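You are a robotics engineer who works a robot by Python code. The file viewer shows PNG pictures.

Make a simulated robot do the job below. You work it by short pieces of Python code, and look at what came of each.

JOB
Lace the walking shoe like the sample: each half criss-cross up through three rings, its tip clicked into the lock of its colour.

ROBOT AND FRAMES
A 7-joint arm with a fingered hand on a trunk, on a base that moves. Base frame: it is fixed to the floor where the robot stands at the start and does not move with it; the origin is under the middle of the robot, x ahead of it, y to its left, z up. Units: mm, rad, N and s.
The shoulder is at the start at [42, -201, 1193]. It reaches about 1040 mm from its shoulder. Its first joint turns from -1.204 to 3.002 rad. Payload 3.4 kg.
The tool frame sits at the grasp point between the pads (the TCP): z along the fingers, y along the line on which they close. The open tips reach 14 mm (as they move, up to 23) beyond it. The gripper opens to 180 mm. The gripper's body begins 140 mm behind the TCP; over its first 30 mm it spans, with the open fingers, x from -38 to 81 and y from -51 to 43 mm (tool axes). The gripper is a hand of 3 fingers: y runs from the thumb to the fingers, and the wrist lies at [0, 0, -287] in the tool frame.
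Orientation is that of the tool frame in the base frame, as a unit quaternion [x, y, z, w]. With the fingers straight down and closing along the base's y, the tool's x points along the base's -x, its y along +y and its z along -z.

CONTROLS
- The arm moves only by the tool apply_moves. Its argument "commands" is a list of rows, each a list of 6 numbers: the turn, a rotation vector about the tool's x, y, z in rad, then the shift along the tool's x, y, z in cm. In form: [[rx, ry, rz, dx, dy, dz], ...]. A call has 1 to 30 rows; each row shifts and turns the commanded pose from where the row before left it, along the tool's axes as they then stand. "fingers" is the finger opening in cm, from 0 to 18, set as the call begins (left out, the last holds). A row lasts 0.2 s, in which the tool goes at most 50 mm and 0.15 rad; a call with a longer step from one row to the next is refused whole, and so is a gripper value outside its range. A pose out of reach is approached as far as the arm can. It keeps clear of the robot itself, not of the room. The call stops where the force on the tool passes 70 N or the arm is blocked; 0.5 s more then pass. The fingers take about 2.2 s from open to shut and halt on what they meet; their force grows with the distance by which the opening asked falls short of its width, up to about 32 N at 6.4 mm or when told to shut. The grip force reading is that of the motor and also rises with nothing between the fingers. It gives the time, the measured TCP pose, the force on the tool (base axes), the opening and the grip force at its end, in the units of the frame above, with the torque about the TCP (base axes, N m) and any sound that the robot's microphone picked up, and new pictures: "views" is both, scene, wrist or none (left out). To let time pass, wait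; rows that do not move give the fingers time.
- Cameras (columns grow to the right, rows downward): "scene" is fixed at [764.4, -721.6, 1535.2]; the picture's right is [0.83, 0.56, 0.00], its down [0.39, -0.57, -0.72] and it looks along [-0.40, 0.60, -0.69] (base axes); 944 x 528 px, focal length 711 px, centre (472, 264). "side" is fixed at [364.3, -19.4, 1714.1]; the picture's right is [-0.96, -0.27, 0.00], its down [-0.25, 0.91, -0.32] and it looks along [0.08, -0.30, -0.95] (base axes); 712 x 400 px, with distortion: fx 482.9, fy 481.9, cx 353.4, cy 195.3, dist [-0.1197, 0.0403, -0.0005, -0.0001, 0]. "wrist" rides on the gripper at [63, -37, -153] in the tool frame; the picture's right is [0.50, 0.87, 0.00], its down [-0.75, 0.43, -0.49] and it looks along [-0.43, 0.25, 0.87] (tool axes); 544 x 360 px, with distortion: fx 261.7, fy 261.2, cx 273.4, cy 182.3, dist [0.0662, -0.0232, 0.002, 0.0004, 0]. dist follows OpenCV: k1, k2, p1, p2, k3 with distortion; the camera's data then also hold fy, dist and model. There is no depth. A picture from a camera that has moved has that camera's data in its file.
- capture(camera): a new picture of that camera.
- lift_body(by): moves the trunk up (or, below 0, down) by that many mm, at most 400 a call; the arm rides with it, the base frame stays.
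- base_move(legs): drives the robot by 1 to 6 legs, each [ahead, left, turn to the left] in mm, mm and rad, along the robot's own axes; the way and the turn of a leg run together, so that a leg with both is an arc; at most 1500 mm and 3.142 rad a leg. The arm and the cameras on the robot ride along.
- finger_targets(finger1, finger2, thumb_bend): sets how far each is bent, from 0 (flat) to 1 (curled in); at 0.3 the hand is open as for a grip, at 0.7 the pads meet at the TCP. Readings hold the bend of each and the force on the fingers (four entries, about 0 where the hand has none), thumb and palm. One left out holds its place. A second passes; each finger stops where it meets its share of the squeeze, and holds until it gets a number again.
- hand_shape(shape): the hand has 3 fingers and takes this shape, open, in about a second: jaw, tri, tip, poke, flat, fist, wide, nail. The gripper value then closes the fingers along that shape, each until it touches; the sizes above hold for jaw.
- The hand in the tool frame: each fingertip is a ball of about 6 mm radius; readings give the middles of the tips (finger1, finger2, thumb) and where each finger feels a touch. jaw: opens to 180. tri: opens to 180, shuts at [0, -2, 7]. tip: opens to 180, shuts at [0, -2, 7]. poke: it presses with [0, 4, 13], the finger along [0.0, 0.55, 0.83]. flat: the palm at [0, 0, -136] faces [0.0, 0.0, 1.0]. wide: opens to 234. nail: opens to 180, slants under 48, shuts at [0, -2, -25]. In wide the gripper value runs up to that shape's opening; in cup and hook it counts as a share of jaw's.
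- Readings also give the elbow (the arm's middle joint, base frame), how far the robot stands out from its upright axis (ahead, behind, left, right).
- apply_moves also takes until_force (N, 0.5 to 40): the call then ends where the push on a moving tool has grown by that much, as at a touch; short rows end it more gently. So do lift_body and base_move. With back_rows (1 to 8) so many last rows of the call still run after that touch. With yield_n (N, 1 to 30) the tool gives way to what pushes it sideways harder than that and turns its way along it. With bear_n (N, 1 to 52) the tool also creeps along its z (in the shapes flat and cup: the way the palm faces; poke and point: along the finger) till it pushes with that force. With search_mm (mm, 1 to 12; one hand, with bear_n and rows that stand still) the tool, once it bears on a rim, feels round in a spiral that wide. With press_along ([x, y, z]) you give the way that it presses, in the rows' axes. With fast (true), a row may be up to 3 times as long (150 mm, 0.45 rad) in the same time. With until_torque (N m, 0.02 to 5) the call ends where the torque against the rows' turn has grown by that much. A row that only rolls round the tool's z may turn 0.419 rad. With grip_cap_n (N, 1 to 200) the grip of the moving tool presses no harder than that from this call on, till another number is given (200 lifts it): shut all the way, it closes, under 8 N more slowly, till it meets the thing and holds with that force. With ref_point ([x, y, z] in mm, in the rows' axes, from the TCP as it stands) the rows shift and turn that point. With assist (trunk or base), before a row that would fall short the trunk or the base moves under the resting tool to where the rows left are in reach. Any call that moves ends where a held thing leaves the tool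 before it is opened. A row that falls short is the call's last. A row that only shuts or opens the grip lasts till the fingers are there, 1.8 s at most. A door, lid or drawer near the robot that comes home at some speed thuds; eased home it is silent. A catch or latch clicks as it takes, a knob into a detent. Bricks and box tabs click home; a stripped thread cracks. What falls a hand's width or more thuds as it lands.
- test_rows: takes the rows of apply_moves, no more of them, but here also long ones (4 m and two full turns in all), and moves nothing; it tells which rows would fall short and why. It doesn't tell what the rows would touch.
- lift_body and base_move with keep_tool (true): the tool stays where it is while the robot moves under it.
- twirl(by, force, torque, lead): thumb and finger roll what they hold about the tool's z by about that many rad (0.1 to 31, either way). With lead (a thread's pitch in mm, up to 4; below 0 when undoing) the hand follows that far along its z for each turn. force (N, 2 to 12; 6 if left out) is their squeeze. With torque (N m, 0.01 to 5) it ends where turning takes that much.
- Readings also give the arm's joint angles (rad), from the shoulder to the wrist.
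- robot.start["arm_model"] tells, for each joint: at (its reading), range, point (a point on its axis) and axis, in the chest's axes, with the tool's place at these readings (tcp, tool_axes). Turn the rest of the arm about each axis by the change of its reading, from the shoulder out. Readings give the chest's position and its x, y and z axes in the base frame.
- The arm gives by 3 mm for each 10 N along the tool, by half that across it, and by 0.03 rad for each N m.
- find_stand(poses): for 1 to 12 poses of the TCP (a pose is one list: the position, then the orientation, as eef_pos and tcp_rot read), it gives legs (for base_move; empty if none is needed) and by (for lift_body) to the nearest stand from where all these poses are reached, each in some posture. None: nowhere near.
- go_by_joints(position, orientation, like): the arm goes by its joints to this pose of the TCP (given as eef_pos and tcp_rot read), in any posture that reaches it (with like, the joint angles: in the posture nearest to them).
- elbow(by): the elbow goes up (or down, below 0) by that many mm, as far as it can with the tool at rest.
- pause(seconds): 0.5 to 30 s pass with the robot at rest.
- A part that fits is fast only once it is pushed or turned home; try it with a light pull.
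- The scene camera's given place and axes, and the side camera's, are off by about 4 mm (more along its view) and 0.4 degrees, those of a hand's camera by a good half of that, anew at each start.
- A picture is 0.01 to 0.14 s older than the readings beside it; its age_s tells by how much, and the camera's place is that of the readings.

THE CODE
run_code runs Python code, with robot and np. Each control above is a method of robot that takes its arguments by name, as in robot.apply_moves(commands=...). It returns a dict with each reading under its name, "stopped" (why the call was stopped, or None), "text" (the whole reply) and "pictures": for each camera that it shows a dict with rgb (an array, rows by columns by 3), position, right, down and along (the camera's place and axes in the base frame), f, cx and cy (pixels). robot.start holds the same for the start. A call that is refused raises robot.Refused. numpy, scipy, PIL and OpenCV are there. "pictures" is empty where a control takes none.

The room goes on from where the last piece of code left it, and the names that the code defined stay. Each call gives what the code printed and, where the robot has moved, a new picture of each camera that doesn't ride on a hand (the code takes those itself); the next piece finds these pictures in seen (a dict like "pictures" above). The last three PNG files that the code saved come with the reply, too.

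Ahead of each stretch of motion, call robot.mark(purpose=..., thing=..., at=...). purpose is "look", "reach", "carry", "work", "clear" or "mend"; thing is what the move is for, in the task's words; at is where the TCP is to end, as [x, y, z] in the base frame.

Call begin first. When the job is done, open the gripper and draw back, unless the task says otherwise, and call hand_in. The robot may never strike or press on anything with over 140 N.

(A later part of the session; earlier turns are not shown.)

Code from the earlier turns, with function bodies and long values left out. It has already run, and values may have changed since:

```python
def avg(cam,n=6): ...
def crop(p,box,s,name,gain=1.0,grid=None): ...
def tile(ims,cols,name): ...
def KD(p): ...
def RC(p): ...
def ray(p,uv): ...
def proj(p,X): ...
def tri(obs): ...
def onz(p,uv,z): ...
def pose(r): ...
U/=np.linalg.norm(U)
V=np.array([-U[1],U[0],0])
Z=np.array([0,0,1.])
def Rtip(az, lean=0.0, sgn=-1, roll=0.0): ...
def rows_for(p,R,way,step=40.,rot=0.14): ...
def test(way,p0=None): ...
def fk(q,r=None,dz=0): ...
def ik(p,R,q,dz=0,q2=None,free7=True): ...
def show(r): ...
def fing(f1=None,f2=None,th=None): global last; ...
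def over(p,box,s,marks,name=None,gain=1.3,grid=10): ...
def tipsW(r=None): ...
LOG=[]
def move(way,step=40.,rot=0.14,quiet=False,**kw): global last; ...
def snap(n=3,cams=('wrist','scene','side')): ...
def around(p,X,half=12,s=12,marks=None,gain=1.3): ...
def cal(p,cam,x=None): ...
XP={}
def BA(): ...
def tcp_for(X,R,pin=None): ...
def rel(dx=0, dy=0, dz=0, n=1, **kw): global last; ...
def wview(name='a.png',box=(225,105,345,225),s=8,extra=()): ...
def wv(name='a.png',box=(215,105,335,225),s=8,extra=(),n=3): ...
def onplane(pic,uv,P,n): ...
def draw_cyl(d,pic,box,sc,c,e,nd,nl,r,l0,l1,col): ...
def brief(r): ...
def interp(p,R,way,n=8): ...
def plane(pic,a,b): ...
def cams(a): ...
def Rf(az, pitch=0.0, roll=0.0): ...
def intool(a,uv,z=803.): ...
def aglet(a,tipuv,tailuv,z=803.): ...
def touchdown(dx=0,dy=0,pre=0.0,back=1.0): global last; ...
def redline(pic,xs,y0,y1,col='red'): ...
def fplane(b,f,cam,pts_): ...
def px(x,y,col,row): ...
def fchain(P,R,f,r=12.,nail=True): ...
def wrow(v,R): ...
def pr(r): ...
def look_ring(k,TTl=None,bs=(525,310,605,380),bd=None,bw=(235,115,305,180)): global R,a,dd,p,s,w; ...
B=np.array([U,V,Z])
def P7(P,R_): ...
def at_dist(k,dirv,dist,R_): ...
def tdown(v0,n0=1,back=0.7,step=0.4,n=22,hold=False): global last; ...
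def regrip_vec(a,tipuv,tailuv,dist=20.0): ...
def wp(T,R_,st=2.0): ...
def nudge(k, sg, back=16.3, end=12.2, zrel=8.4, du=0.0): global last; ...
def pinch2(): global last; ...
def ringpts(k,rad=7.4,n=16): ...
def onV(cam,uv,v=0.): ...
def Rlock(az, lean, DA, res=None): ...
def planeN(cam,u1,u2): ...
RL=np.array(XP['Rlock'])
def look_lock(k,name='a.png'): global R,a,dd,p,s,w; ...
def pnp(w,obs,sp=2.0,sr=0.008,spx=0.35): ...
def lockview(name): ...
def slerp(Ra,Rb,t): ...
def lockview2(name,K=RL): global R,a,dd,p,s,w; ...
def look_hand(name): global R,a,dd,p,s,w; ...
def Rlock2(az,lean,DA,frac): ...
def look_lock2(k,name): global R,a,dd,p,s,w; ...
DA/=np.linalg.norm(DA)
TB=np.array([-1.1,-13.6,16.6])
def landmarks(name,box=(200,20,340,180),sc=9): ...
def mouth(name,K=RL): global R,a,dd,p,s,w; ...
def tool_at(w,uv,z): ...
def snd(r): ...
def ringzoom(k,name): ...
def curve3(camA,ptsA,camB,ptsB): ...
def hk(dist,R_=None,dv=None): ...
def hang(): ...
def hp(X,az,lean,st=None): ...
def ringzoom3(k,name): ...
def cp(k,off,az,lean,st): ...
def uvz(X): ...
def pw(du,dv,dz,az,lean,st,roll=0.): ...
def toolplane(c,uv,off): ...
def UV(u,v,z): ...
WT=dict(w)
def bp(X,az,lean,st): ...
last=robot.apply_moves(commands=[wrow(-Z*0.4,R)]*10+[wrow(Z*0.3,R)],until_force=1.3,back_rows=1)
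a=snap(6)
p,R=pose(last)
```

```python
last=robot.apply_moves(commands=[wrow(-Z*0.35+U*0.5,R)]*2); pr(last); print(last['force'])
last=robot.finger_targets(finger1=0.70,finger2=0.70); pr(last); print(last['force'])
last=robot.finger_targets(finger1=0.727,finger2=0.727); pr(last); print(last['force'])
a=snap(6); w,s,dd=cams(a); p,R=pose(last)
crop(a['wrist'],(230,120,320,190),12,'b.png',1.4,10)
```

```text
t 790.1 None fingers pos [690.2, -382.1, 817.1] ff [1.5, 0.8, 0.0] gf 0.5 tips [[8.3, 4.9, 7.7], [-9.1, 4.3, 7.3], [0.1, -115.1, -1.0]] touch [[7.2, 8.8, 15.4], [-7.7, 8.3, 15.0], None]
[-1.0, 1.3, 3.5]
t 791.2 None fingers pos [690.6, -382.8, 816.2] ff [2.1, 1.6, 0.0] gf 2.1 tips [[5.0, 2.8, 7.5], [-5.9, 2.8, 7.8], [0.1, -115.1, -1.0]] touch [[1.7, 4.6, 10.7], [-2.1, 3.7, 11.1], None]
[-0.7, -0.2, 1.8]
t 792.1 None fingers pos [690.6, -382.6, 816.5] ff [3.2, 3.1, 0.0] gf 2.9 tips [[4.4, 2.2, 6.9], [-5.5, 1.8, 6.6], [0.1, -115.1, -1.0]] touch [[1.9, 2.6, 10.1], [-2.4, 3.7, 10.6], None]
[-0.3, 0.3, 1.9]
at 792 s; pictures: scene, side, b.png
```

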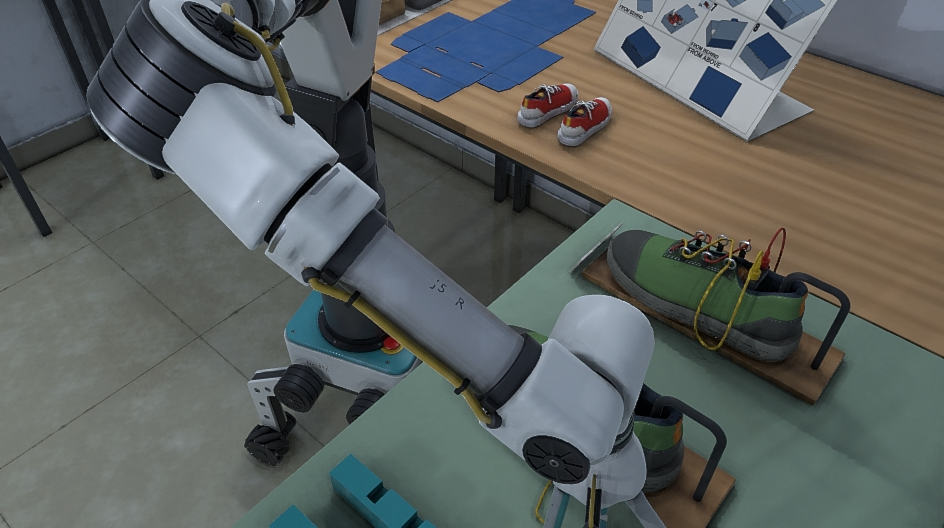

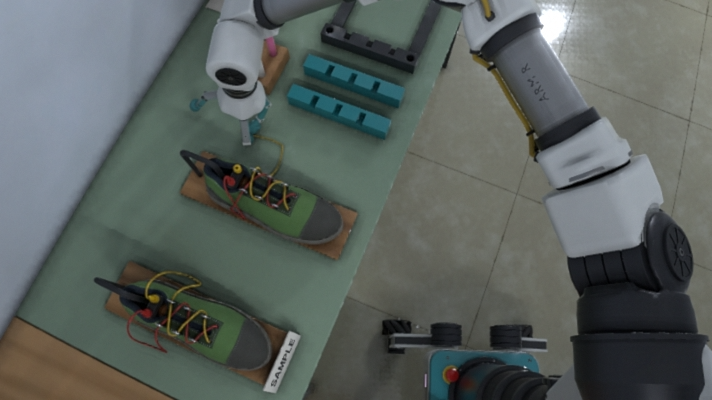

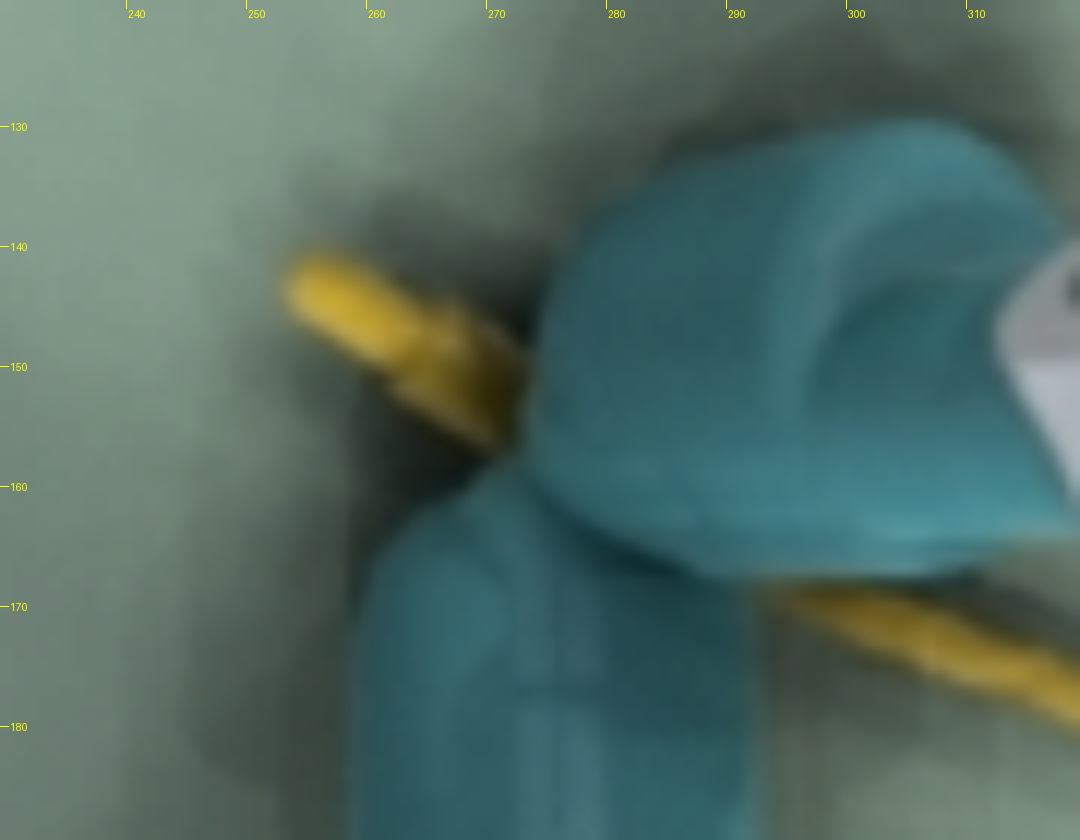

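```python
print(DA,TB)
for i,o in enumerate(LOG):
    r=o['r']
    if 'eef_pos' not in r: continue
    p_,R_=pose(r); c=B@(p_-RL)
    if np.linalg.norm(c)<120 and R_[2,2]>-0.8:
        th=p_+R_@np.array(r['fingertips'][2])
        print(i,r['clock'],np.round(c,1),'z',np.round(B@R_[:,2],2),'x',np.round(B@R_[:,0],2),'thumb',np.round(uvz(th)),r['bend'],r['finger forces'][:3],r['joint angles'],r['chest position'][2])
```

```text
[-0.08 -0.95  0.29] [ -1.1 -13.6  16.6]
131 361.9 [ -1.1 -10.3  27.5] z [ 0.21  0.89 -0.41] x [-0.93  0.05 -0.37] thumb [126. -70. 844.] [0.71, 0.7, 0.03] [3.1, 3.1, 0.0] [-0.871, 1.641, 0.405, 1.576, -0.07, 0.848, 0.789] 1198.7
132 364.6 [ -4.1 -11.1  20.8] z [ 0.21  0.89 -0.41] x [-0.93  0.05 -0.37] thumb [123. -71. 837.] [0.71, 0.7, 0.03] [3.1, 3.1, 0.0] [-0.885, 1.651, 0.384, 1.578, -0.031, 0.84, 0.745] 1200.2
133 364.6 [ -4.1 -11.1  20.8] z [ 0.21  0.89 -0.41] x [-0.93  0.05 -0.37] thumb [123. -71. 837.] [0.71, 0.7, 0.03] [3.1, 3.1, 0.0] [-0.885, 1.651, 0.384, 1.578, -0.031, 0.84, 0.745] 1200.2
134 366.9 [ -2.8 -11.8  17.9] z [ 0.21  0.89 -0.41] x [-0.93  0.05 -0.37] thumb [124. -71. 834.] [0.71, 0.7, 0.03] [2.2, 3.7, 0.0] [-0.881, 1.667, 0.353, 1.573, 0.009, 0.838, 0.709] 1202.9
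135 367.9 [ -2.7 -11.8  18.1] z [ 0.21  0.89 -0.41] x [-0.93  0.05 -0.37] thumb [125. -71. 834.] [0.71, 0.7, 0.03] [2.4, 3.7, 0.0] [-0.881, 1.667, 0.353, 1.573, 0.009, 0.838, 0.709] 1202.9
136 371.4 [-5.1 -8.4 10.2] z [ 0.21  0.89 -0.41] x [-0.93  0.05 -0.37] thumb [122. -71. 825.] [0.71, 0.69, 0.0] [2.0, 4.2, 0.0] [-0.881, 1.674, 0.321, 1.587, 0.045, 0.824, 0.667] 1205.1
137 371.4 [-5.1 -8.4 10.2] z [ 0.21  0.89 -0.41] x [-0.93  0.05 -0.37] thumb [122. -71. 825.] [0.71, 0.69, 0.0] [2.0, 4.2, 0.0] [-0.881, 1.674, 0.321, 1.587, 0.045, 0.824, 0.667] 1205.1
138 373.7 [ -5.3 -11.7  10.7] z [ 0.21  0.89 -0.41] x [-0.93  0.05 -0.37] thumb [122. -74. 825.] [0.72, 0.7, 0.0] [6.6, 5.1, 0.0] [-0.88, 1.674, 0.319, 1.58, 0.044, 0.833, 0.667] 1205.1
139 374.9 [ -5.3 -11.1  10. ] z [ 0.21  0.89 -0.41] x [-0.93  0.05 -0.37] thumb [122. -74. 825.] [0.7, 0.69, 0.0] [0.0, 0.3, 0.1] [-0.88, 1.674, 0.319, 1.58, 0.042, 0.831, 0.668] 1205.0
140 374.9 [ -5.3 -11.1  10. ] z [ 0.21  0.89 -0.41] x [-0.93  0.05 -0.37] thumb [122. -74. 825.] [0.7, 0.69, 0.0] [0.0, 0.3, 0.1] [-0.88, 1.674, 0.319, 1.58, 0.042, 0.831, 0.668] 1205.0
152 426.2 [-1.1 -6.3 22.2] z [-0.05  0.9  -0.44] x [-0.96  0.08  0.27] thumb [ 49. -66. 834.] [0.7, 0.71, 0.0] [2.8, 3.0, 0.1] [-0.911, 1.932, 0.241, 1.349, 0.159, 1.19, 1.278] 1188.5
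153 428.0 [ -2.8 -10.5  19.8] z [-0.05  0.9  -0.44] x [-0.96  0.08  0.27] thumb [ 48. -71. 831.] [0.71, 0.71, 0.0] [0.1, 0.0, 0.0] [-0.913, 1.929, 0.239, 1.347, 0.157, 1.194, 1.274] 1188.5
154 428.0 [ -2.8 -10.5  19.8] z [-0.05  0.9  -0.44] x [-0.96  0.08  0.27] thumb [ 48. -71. 831.] [0.71, 0.71, 0.0] [0.1, 0.0, 0.0] [-0.913, 1.929, 0.239, 1.347, 0.157, 1.194, 1.274] 1188.5
172 484.7 [-1.7 -9.4 26.2] z [ 0.08  0.91 -0.4 ] x [-0.99  0.12  0.06] thumb [ 70. -65. 829.] [0.7, 0.7, 0.0] [3.0, 3.1, 0.0] [-0.937, 1.766, 0.384, 1.456, 0.052, 1.03, 1.148] 1194.8
173 484.7 [-1.7 -9.4 26.2] z [ 0.08  0.91 -0.4 ] x [-0.99  0.12  0.06] thumb [ 70. -65. 829.] [0.7, 0.7, 0.0] [3.0, 3.1, 0.0] [-0.937, 1.766, 0.384, 1.456, 0.052, 1.03, 1.148] 1194.8
174 486.1 [-1.6 -9.3 22.6] z [ 0.08  0.91 -0.4 ] x [-0.99  0.12  0.06] thumb [ 71. -65. 826.] [0.7, 0.7, 0.0] [3.1, 3.2, 0.0] [-0.927, 1.78, 0.349, 1.456, 0.084, 1.03, 1.121] 1196.2
175 488.9 [ -1.2 -10.2  17.9] z [ 0.08  0.91 -0.4 ] x [-0.99  0.12  0.06] thumb [ 71. -66. 821.] [0.7, 0.7, 0.0] [3.1, 3.1, 0.0] [-0.939, 1.785, 0.349, 1.452, 0.096, 1.03, 1.108] 1196.1
176 492.5 [ -0.5 -10.1  17.7] z [ 0.08  0.91 -0.4 ] x [-0.99  0.12  0.06] thumb [ 74. -59. 823.] [0.71, 0.7, 0.04] [4.9, 4.9, 0.0] [-0.937, 1.803, 0.316, 1.45, 0.136, 1.03, 1.075] 1196.9
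177 492.5 [ -0.5 -10.1  17.7] z [ 0.08  0.91 -0.4 ] x [-0.99  0.12  0.06] thumb [ 74. -59. 823.] [0.71, 0.7, 0.04] [4.9, 4.9, 0.0] [-0.937, 1.803, 0.316, 1.45, 0.136, 1.03, 1.075] 1196.9
178 492.5 [ -0.5 -10.1  17.7] z [ 0.08  0.91 -0.4 ] x [-0.99  0.12  0.06] thumb [ 74. -59. 823.] [0.71, 0.7, 0.04] [4.9, 4.9, 0.0] [-0.937, 1.803, 0.316, 1.45, 0.136, 1.03, 1.075] 1196.9
179 494.0 [ -0.1 -10.2  15. ] z [ 0.08  0.91 -0.4 ] x [-0.99  0.12  0.06] thumb [ 74. -59. 821.] [0.7, 0.7, 0.04] [4.9, 5.2, 0.0] [-0.941, 1.803, 0.316, 1.449, 0.14, 1.031, 1.07] 1197.0
180 497.0 [ -0.6 -11.3  16.1] z [ 0.08  0.91 -0.4 ] x [-0.99  0.12  0.06] thumb [ 74. -60. 822.] [0.7, 0.7, 0.04] [5.0, 5.1, 0.0] [-0.939, 1.801, 0.316, 1.45, 0.138, 1.031, 1.072] 1196.9
181 498.9 [-1.7 -8.9 13.2] z [ 0.08  0.91 -0.4 ] x [-0.99  0.12  0.06] thumb [ 73. -57. 819.] [0.7, 0.7, 0.04] [5.4, 5.6, 0.0] [-0.946, 1.805, 0.318, 1.45, 0.145, 1.03, 1.065] 1196.3
182 500.8 [-2.2 -9.9 12.4] z [ 0.08  0.91 -0.4 ] x [-0.99  0.12  0.06] thumb [ 72. -58. 818.] [0.7, 0.7, 0.04] [5.4, 5.6, 0.1] [-0.915, 1.826, 0.257, 1.456, 0.185, 1.03, 1.033] 1196.9
183 505.7 [-1.7 -9.6 11.9] z [ 0.08  0.91 -0.4 ] x [-0.99  0.12  0.06] thumb [ 72. -58. 818.] [0.7, 0.7, 0.04] [4.2, 4.1, 0.0] [-0.911, 1.826, 0.253, 1.457, 0.183, 1.03, 1.033] 1196.8
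184 506.7 [ -3.2 -10.7  10.6] z [ 0.08  0.91 -0.4 ] x [-0.99  0.12  0.06] thumb [ 71. -60. 816.] [0.66, 0.66, 0.04] [0.0, 0.0, 0.1] [-0.913, 1.826, 0.253, 1.457, 0.183, 1.026, 1.033] 1196.3
at 792 s; pictures: none, as the robot has not moved
```

```python
p,R=pose(last); YL=np.array(XP['Ylock'])
robot.mark(purpose='carry',thing='yellow lace tip to the yellow lock',at=[float(x) for x in YL+Z*26-V*10])
move([(p+Z*6,R,2.0),(p+Z*26-U*3,R,7.0)],rot=0.11,quiet=True); pr(last); print(snd(last))
a=snap(8); w,s,dd=cams(a); p,R=pose(last)
T_=p+R@np.array([0,-8,15.]); ud=proj(dd,T_).astype(int)
tile([crop(a['wrist'],(240,120,300,180),13.3,None,1.4,5),crop(a['side'],(ud[0]-20,ud[1]-20,ud[0]+20,ud[1]+20),20,None,1.5,5)],2,'a.png')
TB=np.array([0.5,-15,16.8]); DA=np.array([0,-0.95,0.31])
def tb(T,R_,st): return (np.array(T,float)-R_@TB,R_,st)
way=[tb((685,-382,905),Rtip(-12,7),22),tb((655,-380,990),Rtip(-30,3),22),tb((635,-370,1020),Rtip(-62,-5),22),tb(UV(92,-100,1015),Rtip(-95,-22),22),tb(UV(100,-75,985),Rtip(-104,-48),22),tb(UV(100,-55,955),Rtip(-104,-66),18)]
for x in way: print(np.round(x[0]+x[1]@np.array([0,-115,-1])), np.round(x[0]+x[1]@np.array([0,0,-287])))
test([(x[0],x[1]) for x in way])
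```

```text
err [-1.42  0.63 -1.7 ] [ 0.08 -0.09 -0.08]
t 793.7 None fingers pos [686.2, -381.6, 840.8] ff [3.4, 3.4, 0.1] gf 3.4 tips [[4.4, 2.2, 6.9], [-5.5, 1.8, 6.6], [0.1, -115.1, -1.0]] touch [[0.8, 2.9, 10.8], [-2.2, 3.1, 10.7], None]
[]
[ 780. -402.  935.] [ 634. -371. 1205.]
[ 741. -429. 1013.] [ 629. -364. 1293.]
[ 683. -459. 1029.] [ 641. -380. 1324.]
[ 629. -449.  994.] [ 629. -450. 1302.]
[ 629. -404.  923.] [ 596. -536. 1199.]
[ 637. -362.  871.] [ 585. -570. 1092.]
every row is in reach
fingertips at the last pose, as now bent (base frame): [[648.0, -308.0, 974.0], [657.0, -310.0, 974.0], [639.0, -362.0, 871.0]]
at 794 s; pictures: scene, side, a.png
```

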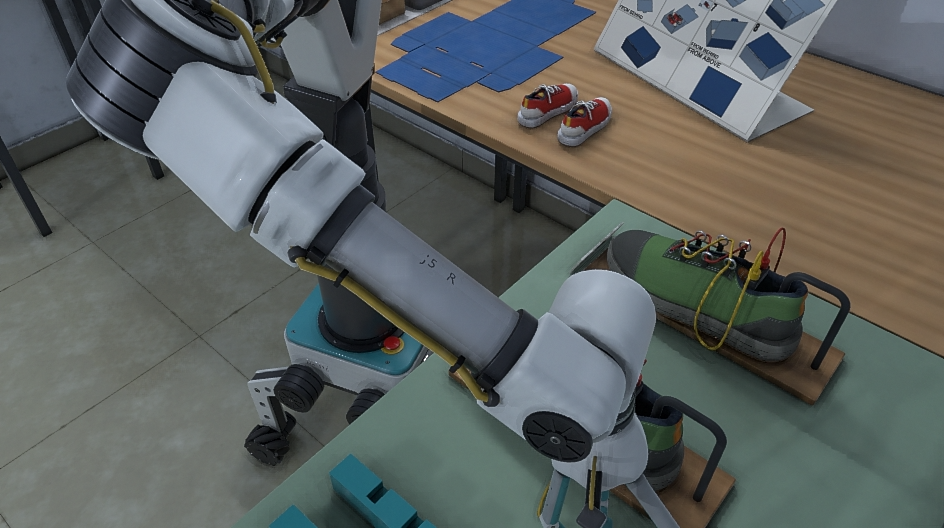

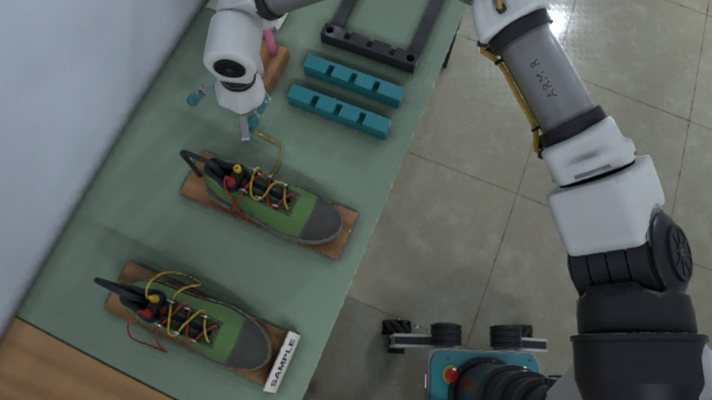

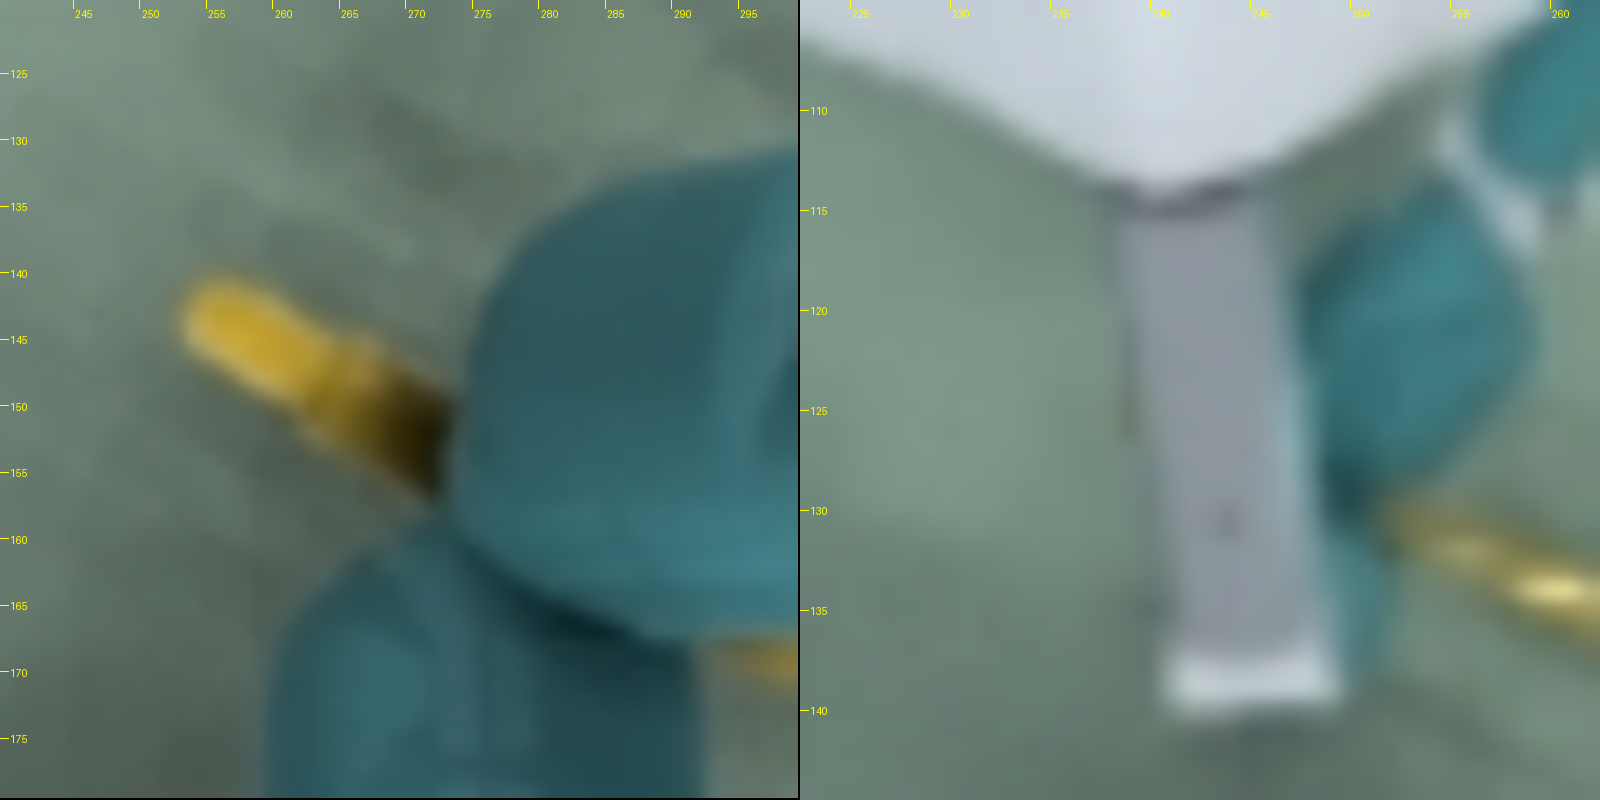

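```python
for i in range(len(LOG)-12,len(LOG)):
    if abs(LOG[i]['r']['eef_pos'][2]-1075.7)<1: o=LOG[i]
w0,s0,d0=cams(o)
for nm,uv,z in [('card bottom corner',(233,138),800),('card far bottom',(88,7),800),('card back',(200,195),800),('block corner',(266,134),830),('block',(235,172),830),('block',(313,175),830),('frame',(258,85),830)]:
    print(nm,np.round(onz(w0,uv,z)))
for nm,uv in [('pink1',(210,171)),('pink2',(192,203)),('white1',(244,203)),('white2',(221,233))]:
    print(nm,[np.round(onz(w0,uv,z)) for z in (940,975)])
print([np.round(onz(w0,(95,226),z)) for z in (900,950,1000,1050)])
print([np.round(onz(d0,uv,975)) for uv in [(221,20),(250,37)]])
```

```text
card bottom corner [ 716. -645.  800.]
card far bottom [  663. -1069.   800.]
card back [ 868. -660.  800.]
block corner [ 663. -579.  830.]
block [ 756. -598.  830.]
block [ 676. -476.  830.]
frame [ 603. -629.  830.]
pink1 [array([ 718., -586.,  940.]), array([ 696., -567.,  975.])]
pink2 [array([ 781., -591.,  940.]), array([ 752., -571.,  975.])]
white1 [array([ 726., -520.,  940.]), array([ 703., -509.,  975.])]
white2 [array([ 790., -529.,  940.]), array([ 760., -517.,  975.])]
[array([1024., -800.,  900.]), array([ 950., -744.,  950.]), array([ 877., -687., 1000.]), array([ 803., -631., 1050.])]
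[array([ 759., -519.,  975.]), array([ 692., -496.,  975.])]
at 794 s; pictures: none, as the robot has not moved
```

```python
move(way,rot=0.11,quiet=True); pr(last); print(snd(last),last['joint angles'],last['force'])
look_hand('a.png')
tile([crop(a['scene'],(540,330,700,490),5.5,None,1.4,20),crop(a['side'],(200,100,310,210),8,None,1.3,20)],2,'b.png')
crop(a['wrist'],(0,0,544,360),2.5,'c.png',1.2,50)
```

```text
err [0.56 0.56 1.16] [ 0.06 -0.08 -0.02]
t 800.1 None fingers pos [649.3, -315.2, 976.7] ff [3.5, 3.0, 0.0] gf 3.8 tips [[4.4, 2.2, 6.9], [-5.8, 3.9, 7.0], [0.1, -115.1, -1.0]] touch [[1.5, 4.2, 11.7], [-1.9, 4.1, 12.0], None]
[] [-0.806, 1.733, 0.295, 1.304, 0.007, 1.185, 1.138] [0.0, 0.5, -0.2]
at 800 s; pictures: scene, side, a.png, b.png, c.png
```

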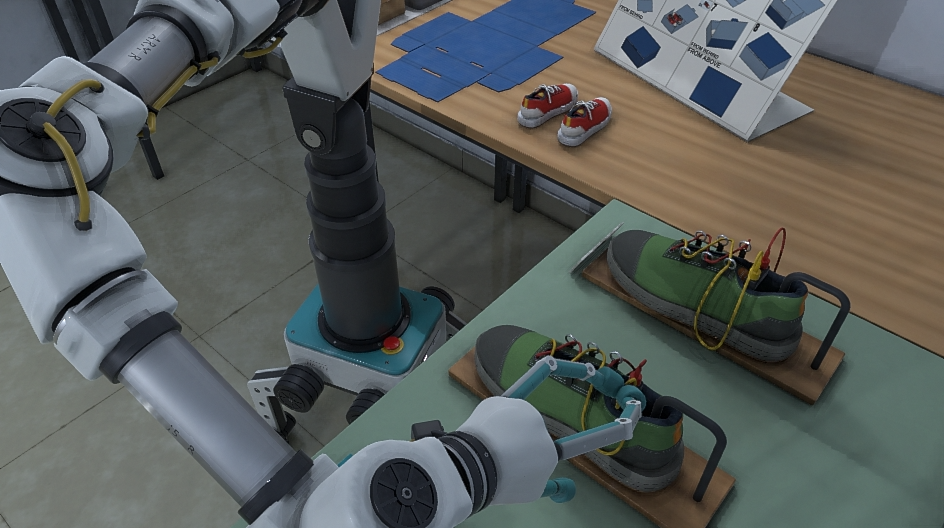

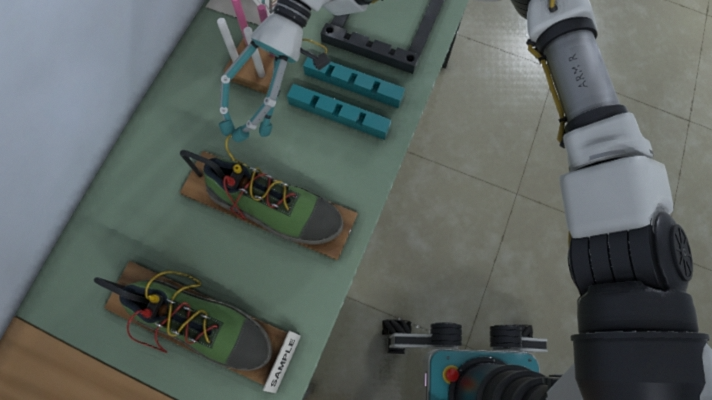

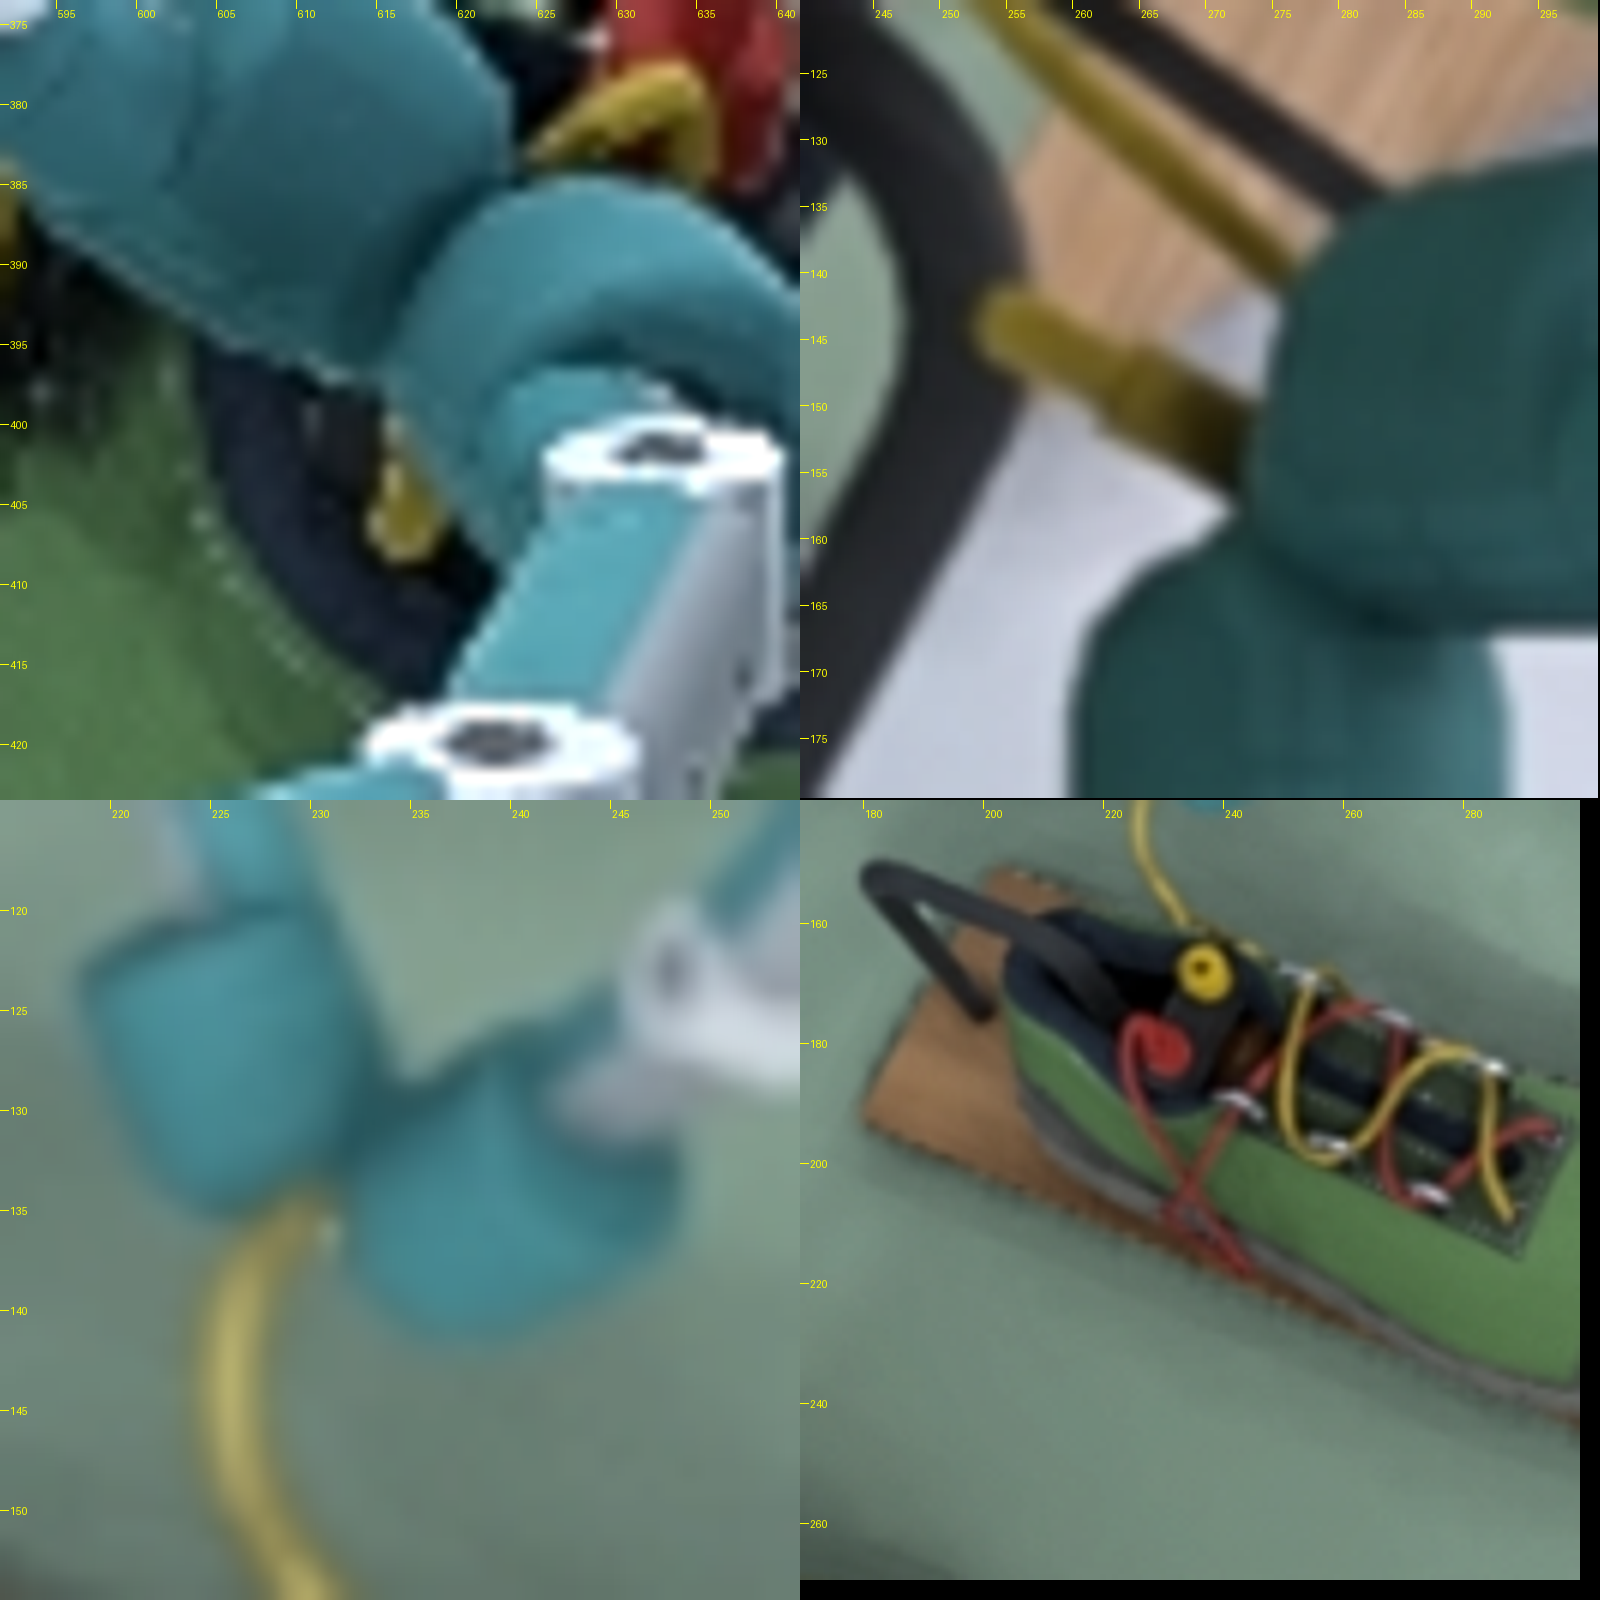

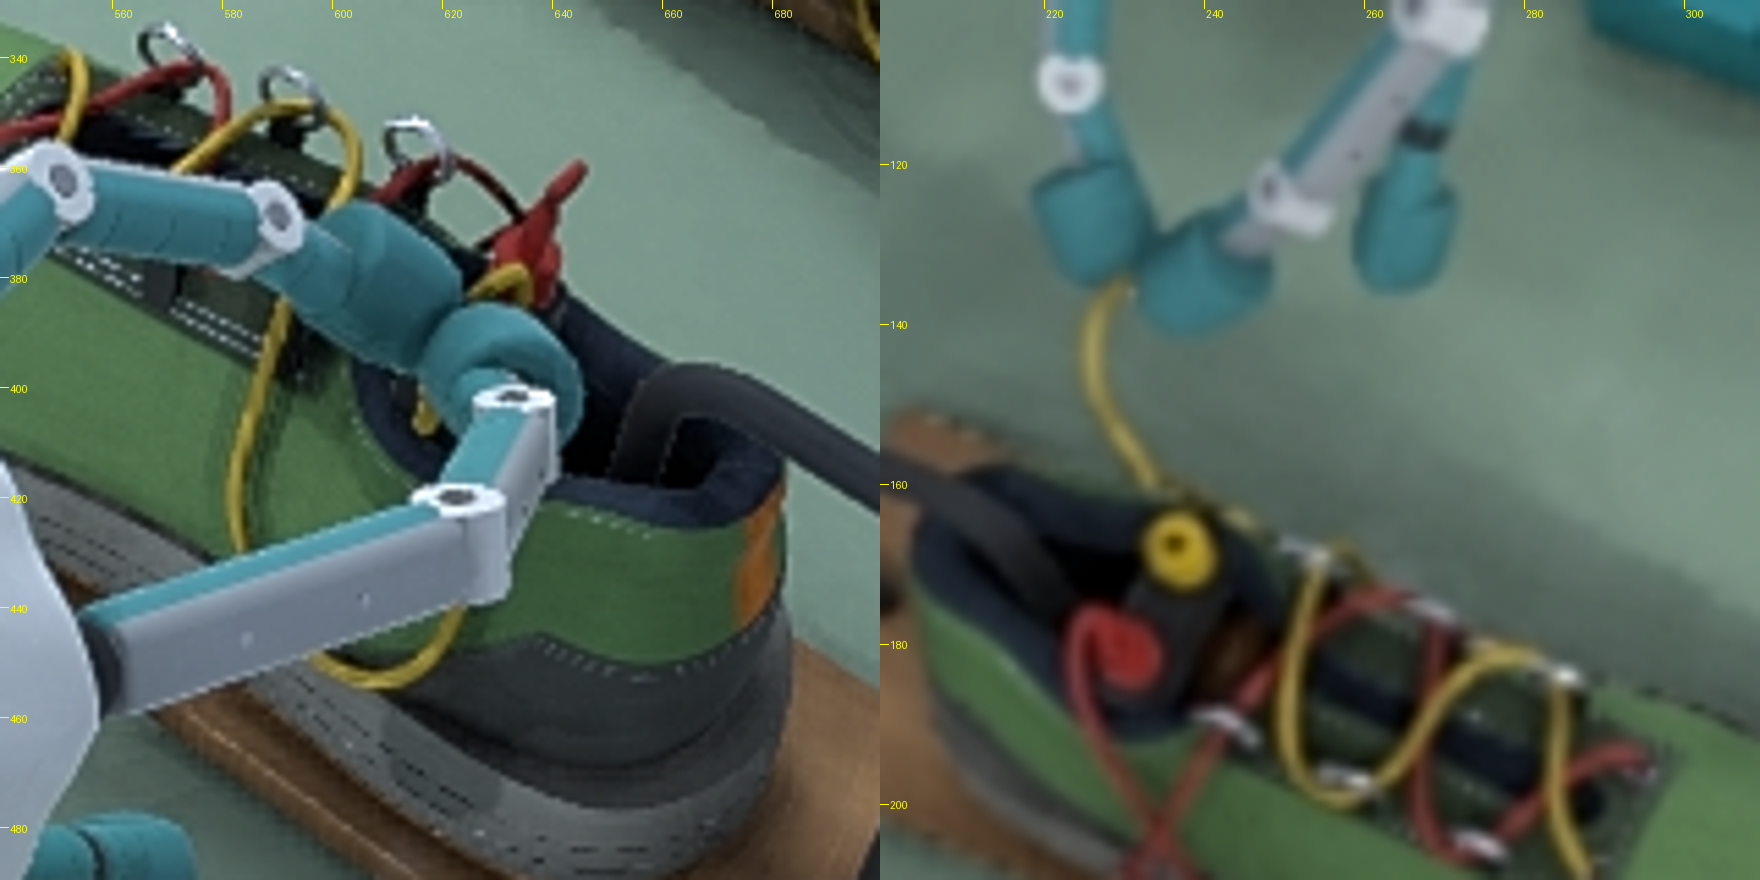

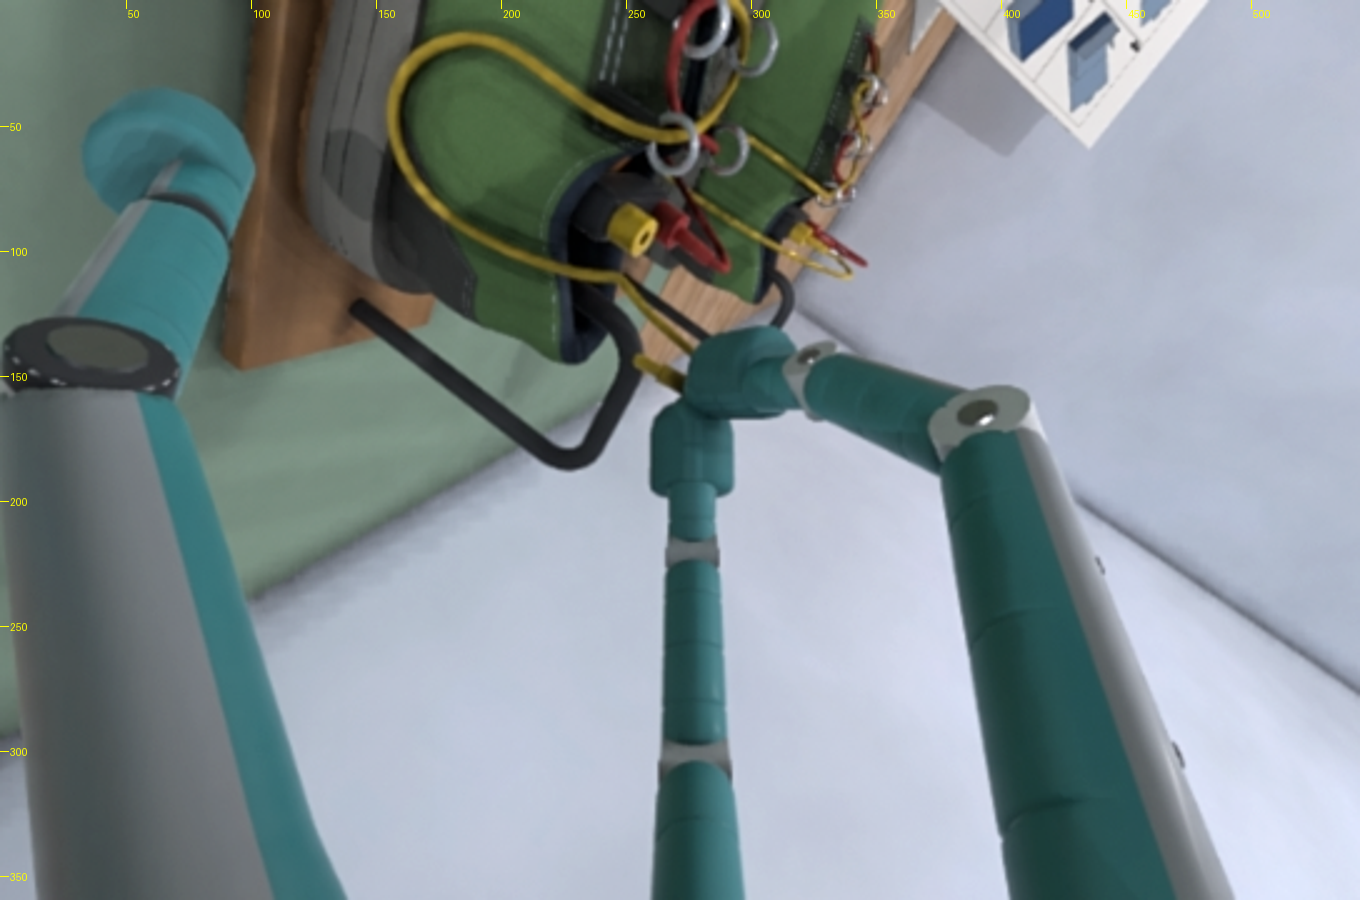

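```python
X,res=tri([(w,np.array([255.3,144.2])),(s,np.array([616.8,406.2]))]); print('ball',uvz(X),res,'tool',R.T@(X-p), R.T@(X-w['position'])+WT['position'])
for uv in [(255.3,144.2),(264,149.3),(272,153.3)]:
    o,v=ray(WT,np.array(uv)); print(uv,[np.round(o+v*(z_-o[2])/v[2],1) for z_ in (12,14,16,18)])
def epi(uvw,c,poly):
    o,v=ray(w,np.array(uvw,float)); poly=np.array(poly,float); P=np.vstack([np.linspace(poly[i],poly[i+1],20) for i in range(len(poly)-1)])
    best=None
    for t in np.arange(140,260,0.5):
        X=o+v*t; d=np.min(np.linalg.norm(P-proj(c,X),axis=1))
        if best is None or d<best[0]: best=(d,X)
    return round(best[0],1),np.round(uvz(best[1]))
side_poly=[(230,135),(227,138),(226,143),(226.5,149),(229.5,154),(233.5,160),(238,162),(246,165)]
for uv in [(277,140),(262,126),(250,112),(235,109),(215,105),(200,100)]: print(uv,epi(uv,dd,side_poly))
sc_poly=[(626,436),(621,446),(614,453),(606,454),(597,449),(584,428),(583,415),(587,398),(591,385)]
for uv in [(200,100),(170,78),(157,48),(165,22),(187,15),(210,24),(240,46)]: print(uv,epi(uv,s,sc_poly))
```

```text
ball [102.95 -54.66 955.84] [array([-0.56,  0.2 ]), array([-0.08, -0.43])] tool [ -1.94 -15.31  16.92] [ -1.32 -16.52  15.77]
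(255.3, 144.2) [array([  0.4, -15.9,  12. ]), array([ -0.3, -15.7,  14. ]), array([ -1.1, -15.4,  16. ]), array([ -1.8, -15.2,  18. ])]
(264, 149.3) [array([ 0.1, -9.1, 12. ]), array([-0.6, -8.7, 14. ]), array([-1.4, -8.4, 16. ]), array([-2.1, -8.1, 18. ])]
(272, 153.3) [array([ 0.3, -2.9, 12. ]), array([-0.5, -2.5, 14. ]), array([-1.2, -2.1, 16. ]), array([-2. , -1.7, 18. ])]
(277, 140) (np.float64(0.1), array([104., -26., 961.]))
(262, 126) (np.float64(0.2), array([102., -25., 945.]))
(250, 112) (np.float64(0.1), array([ 99., -23., 930.]))
(235, 109) (np.float64(0.2), array([103., -26., 919.]))
(215, 105) (np.float64(0.2), array([109., -30., 903.]))
(200, 100) (np.float64(0.1), array([112., -32., 891.]))
(200, 100) (np.float64(0.5), array([ 89., -77., 920.]))
(170, 78) (np.float64(0.1), array([109., -38., 864.]))
(157, 48) (np.float64(0.1), array([ 91., -47., 855.]))
(165, 22) (np.float64(0.3), array([ 76., -36., 847.]))
(187, 15) (np.float64(0.3), array([ 63., -35., 862.]))
(210, 24) (np.float64(0.1), array([ 59., -33., 880.]))
(240, 46) (np.float64(0.3), array([ 60., -32., 907.]))
at 800 s; pictures: none, as the robot has not moved
```

```python
TB=np.array([-1.2,-15.4,16.2]); DA=np.array([-0.045,-0.97,0.24]); DA/=np.linalg.norm(DA)
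RK=Rlock2(-104,-70,DA,0.7); print(B@RK@DA)
way=[tb(UV(87,-42,947),slerp(R,RK,0.5),10),tb(UV(85,-25,939),RK,8),tb(YL+Z*9,RK,5)]
for x in way: print(np.round(uvz(x[0]+x[1]@np.array([0,-115,-1]))), np.round(x[0]+x[1]@np.array([0,0,-287])))
robot.mark(purpose='carry',thing='yellow lace tip to the yellow lock',at=[float(x) for x in way[-1][0]])
move(way,rot=0.05,quiet=True); pr(last); print(snd(last),last['joint angles'],last['force'])
look_lock2('Ylock','a.png'); landmarks('b.png')
```

```text
[ 0.   -0.11 -0.99]
[ 78. -95. 861.] [ 573. -560. 1075.]
[ 75. -74. 851.] [ 574. -547. 1057.]
[ 78. -62. 845.] [ 579. -535. 1051.]
  err [ 1.35 -0.57 -0.9 ] [-0.4   0.09  0.15]
t 802.5 None fingers pos [642.1, -273.1, 951.5] ff [3.5, 3.0, 0.0] gf 3.6 tips [[4.4, 2.2, 6.9], [-5.8, 3.9, 7.0], [0.1, -115.1, -1.0]] touch [[1.5, 3.9, 12.1], [-2.6, 4.0, 11.9], None]
[] [-0.904, 1.761, 0.286, 1.417, 0.155, 1.096, 1.025] [0.9, 0.7, -0.9]
ball-lock [ 1.37 -0.53  8.03]
R1 [275.05 -30.86]
R2 [265.33  42.82]
R3 [256.03  99.69]
L1 [299.82 -11.87]
L2 [290.25  45.91]
L3 [279.69  91.53]
Rlock [259.92 129.19]
Ylock [244.48 137.75]
at 803 s; pictures: scene, side, a.png, b.png
```

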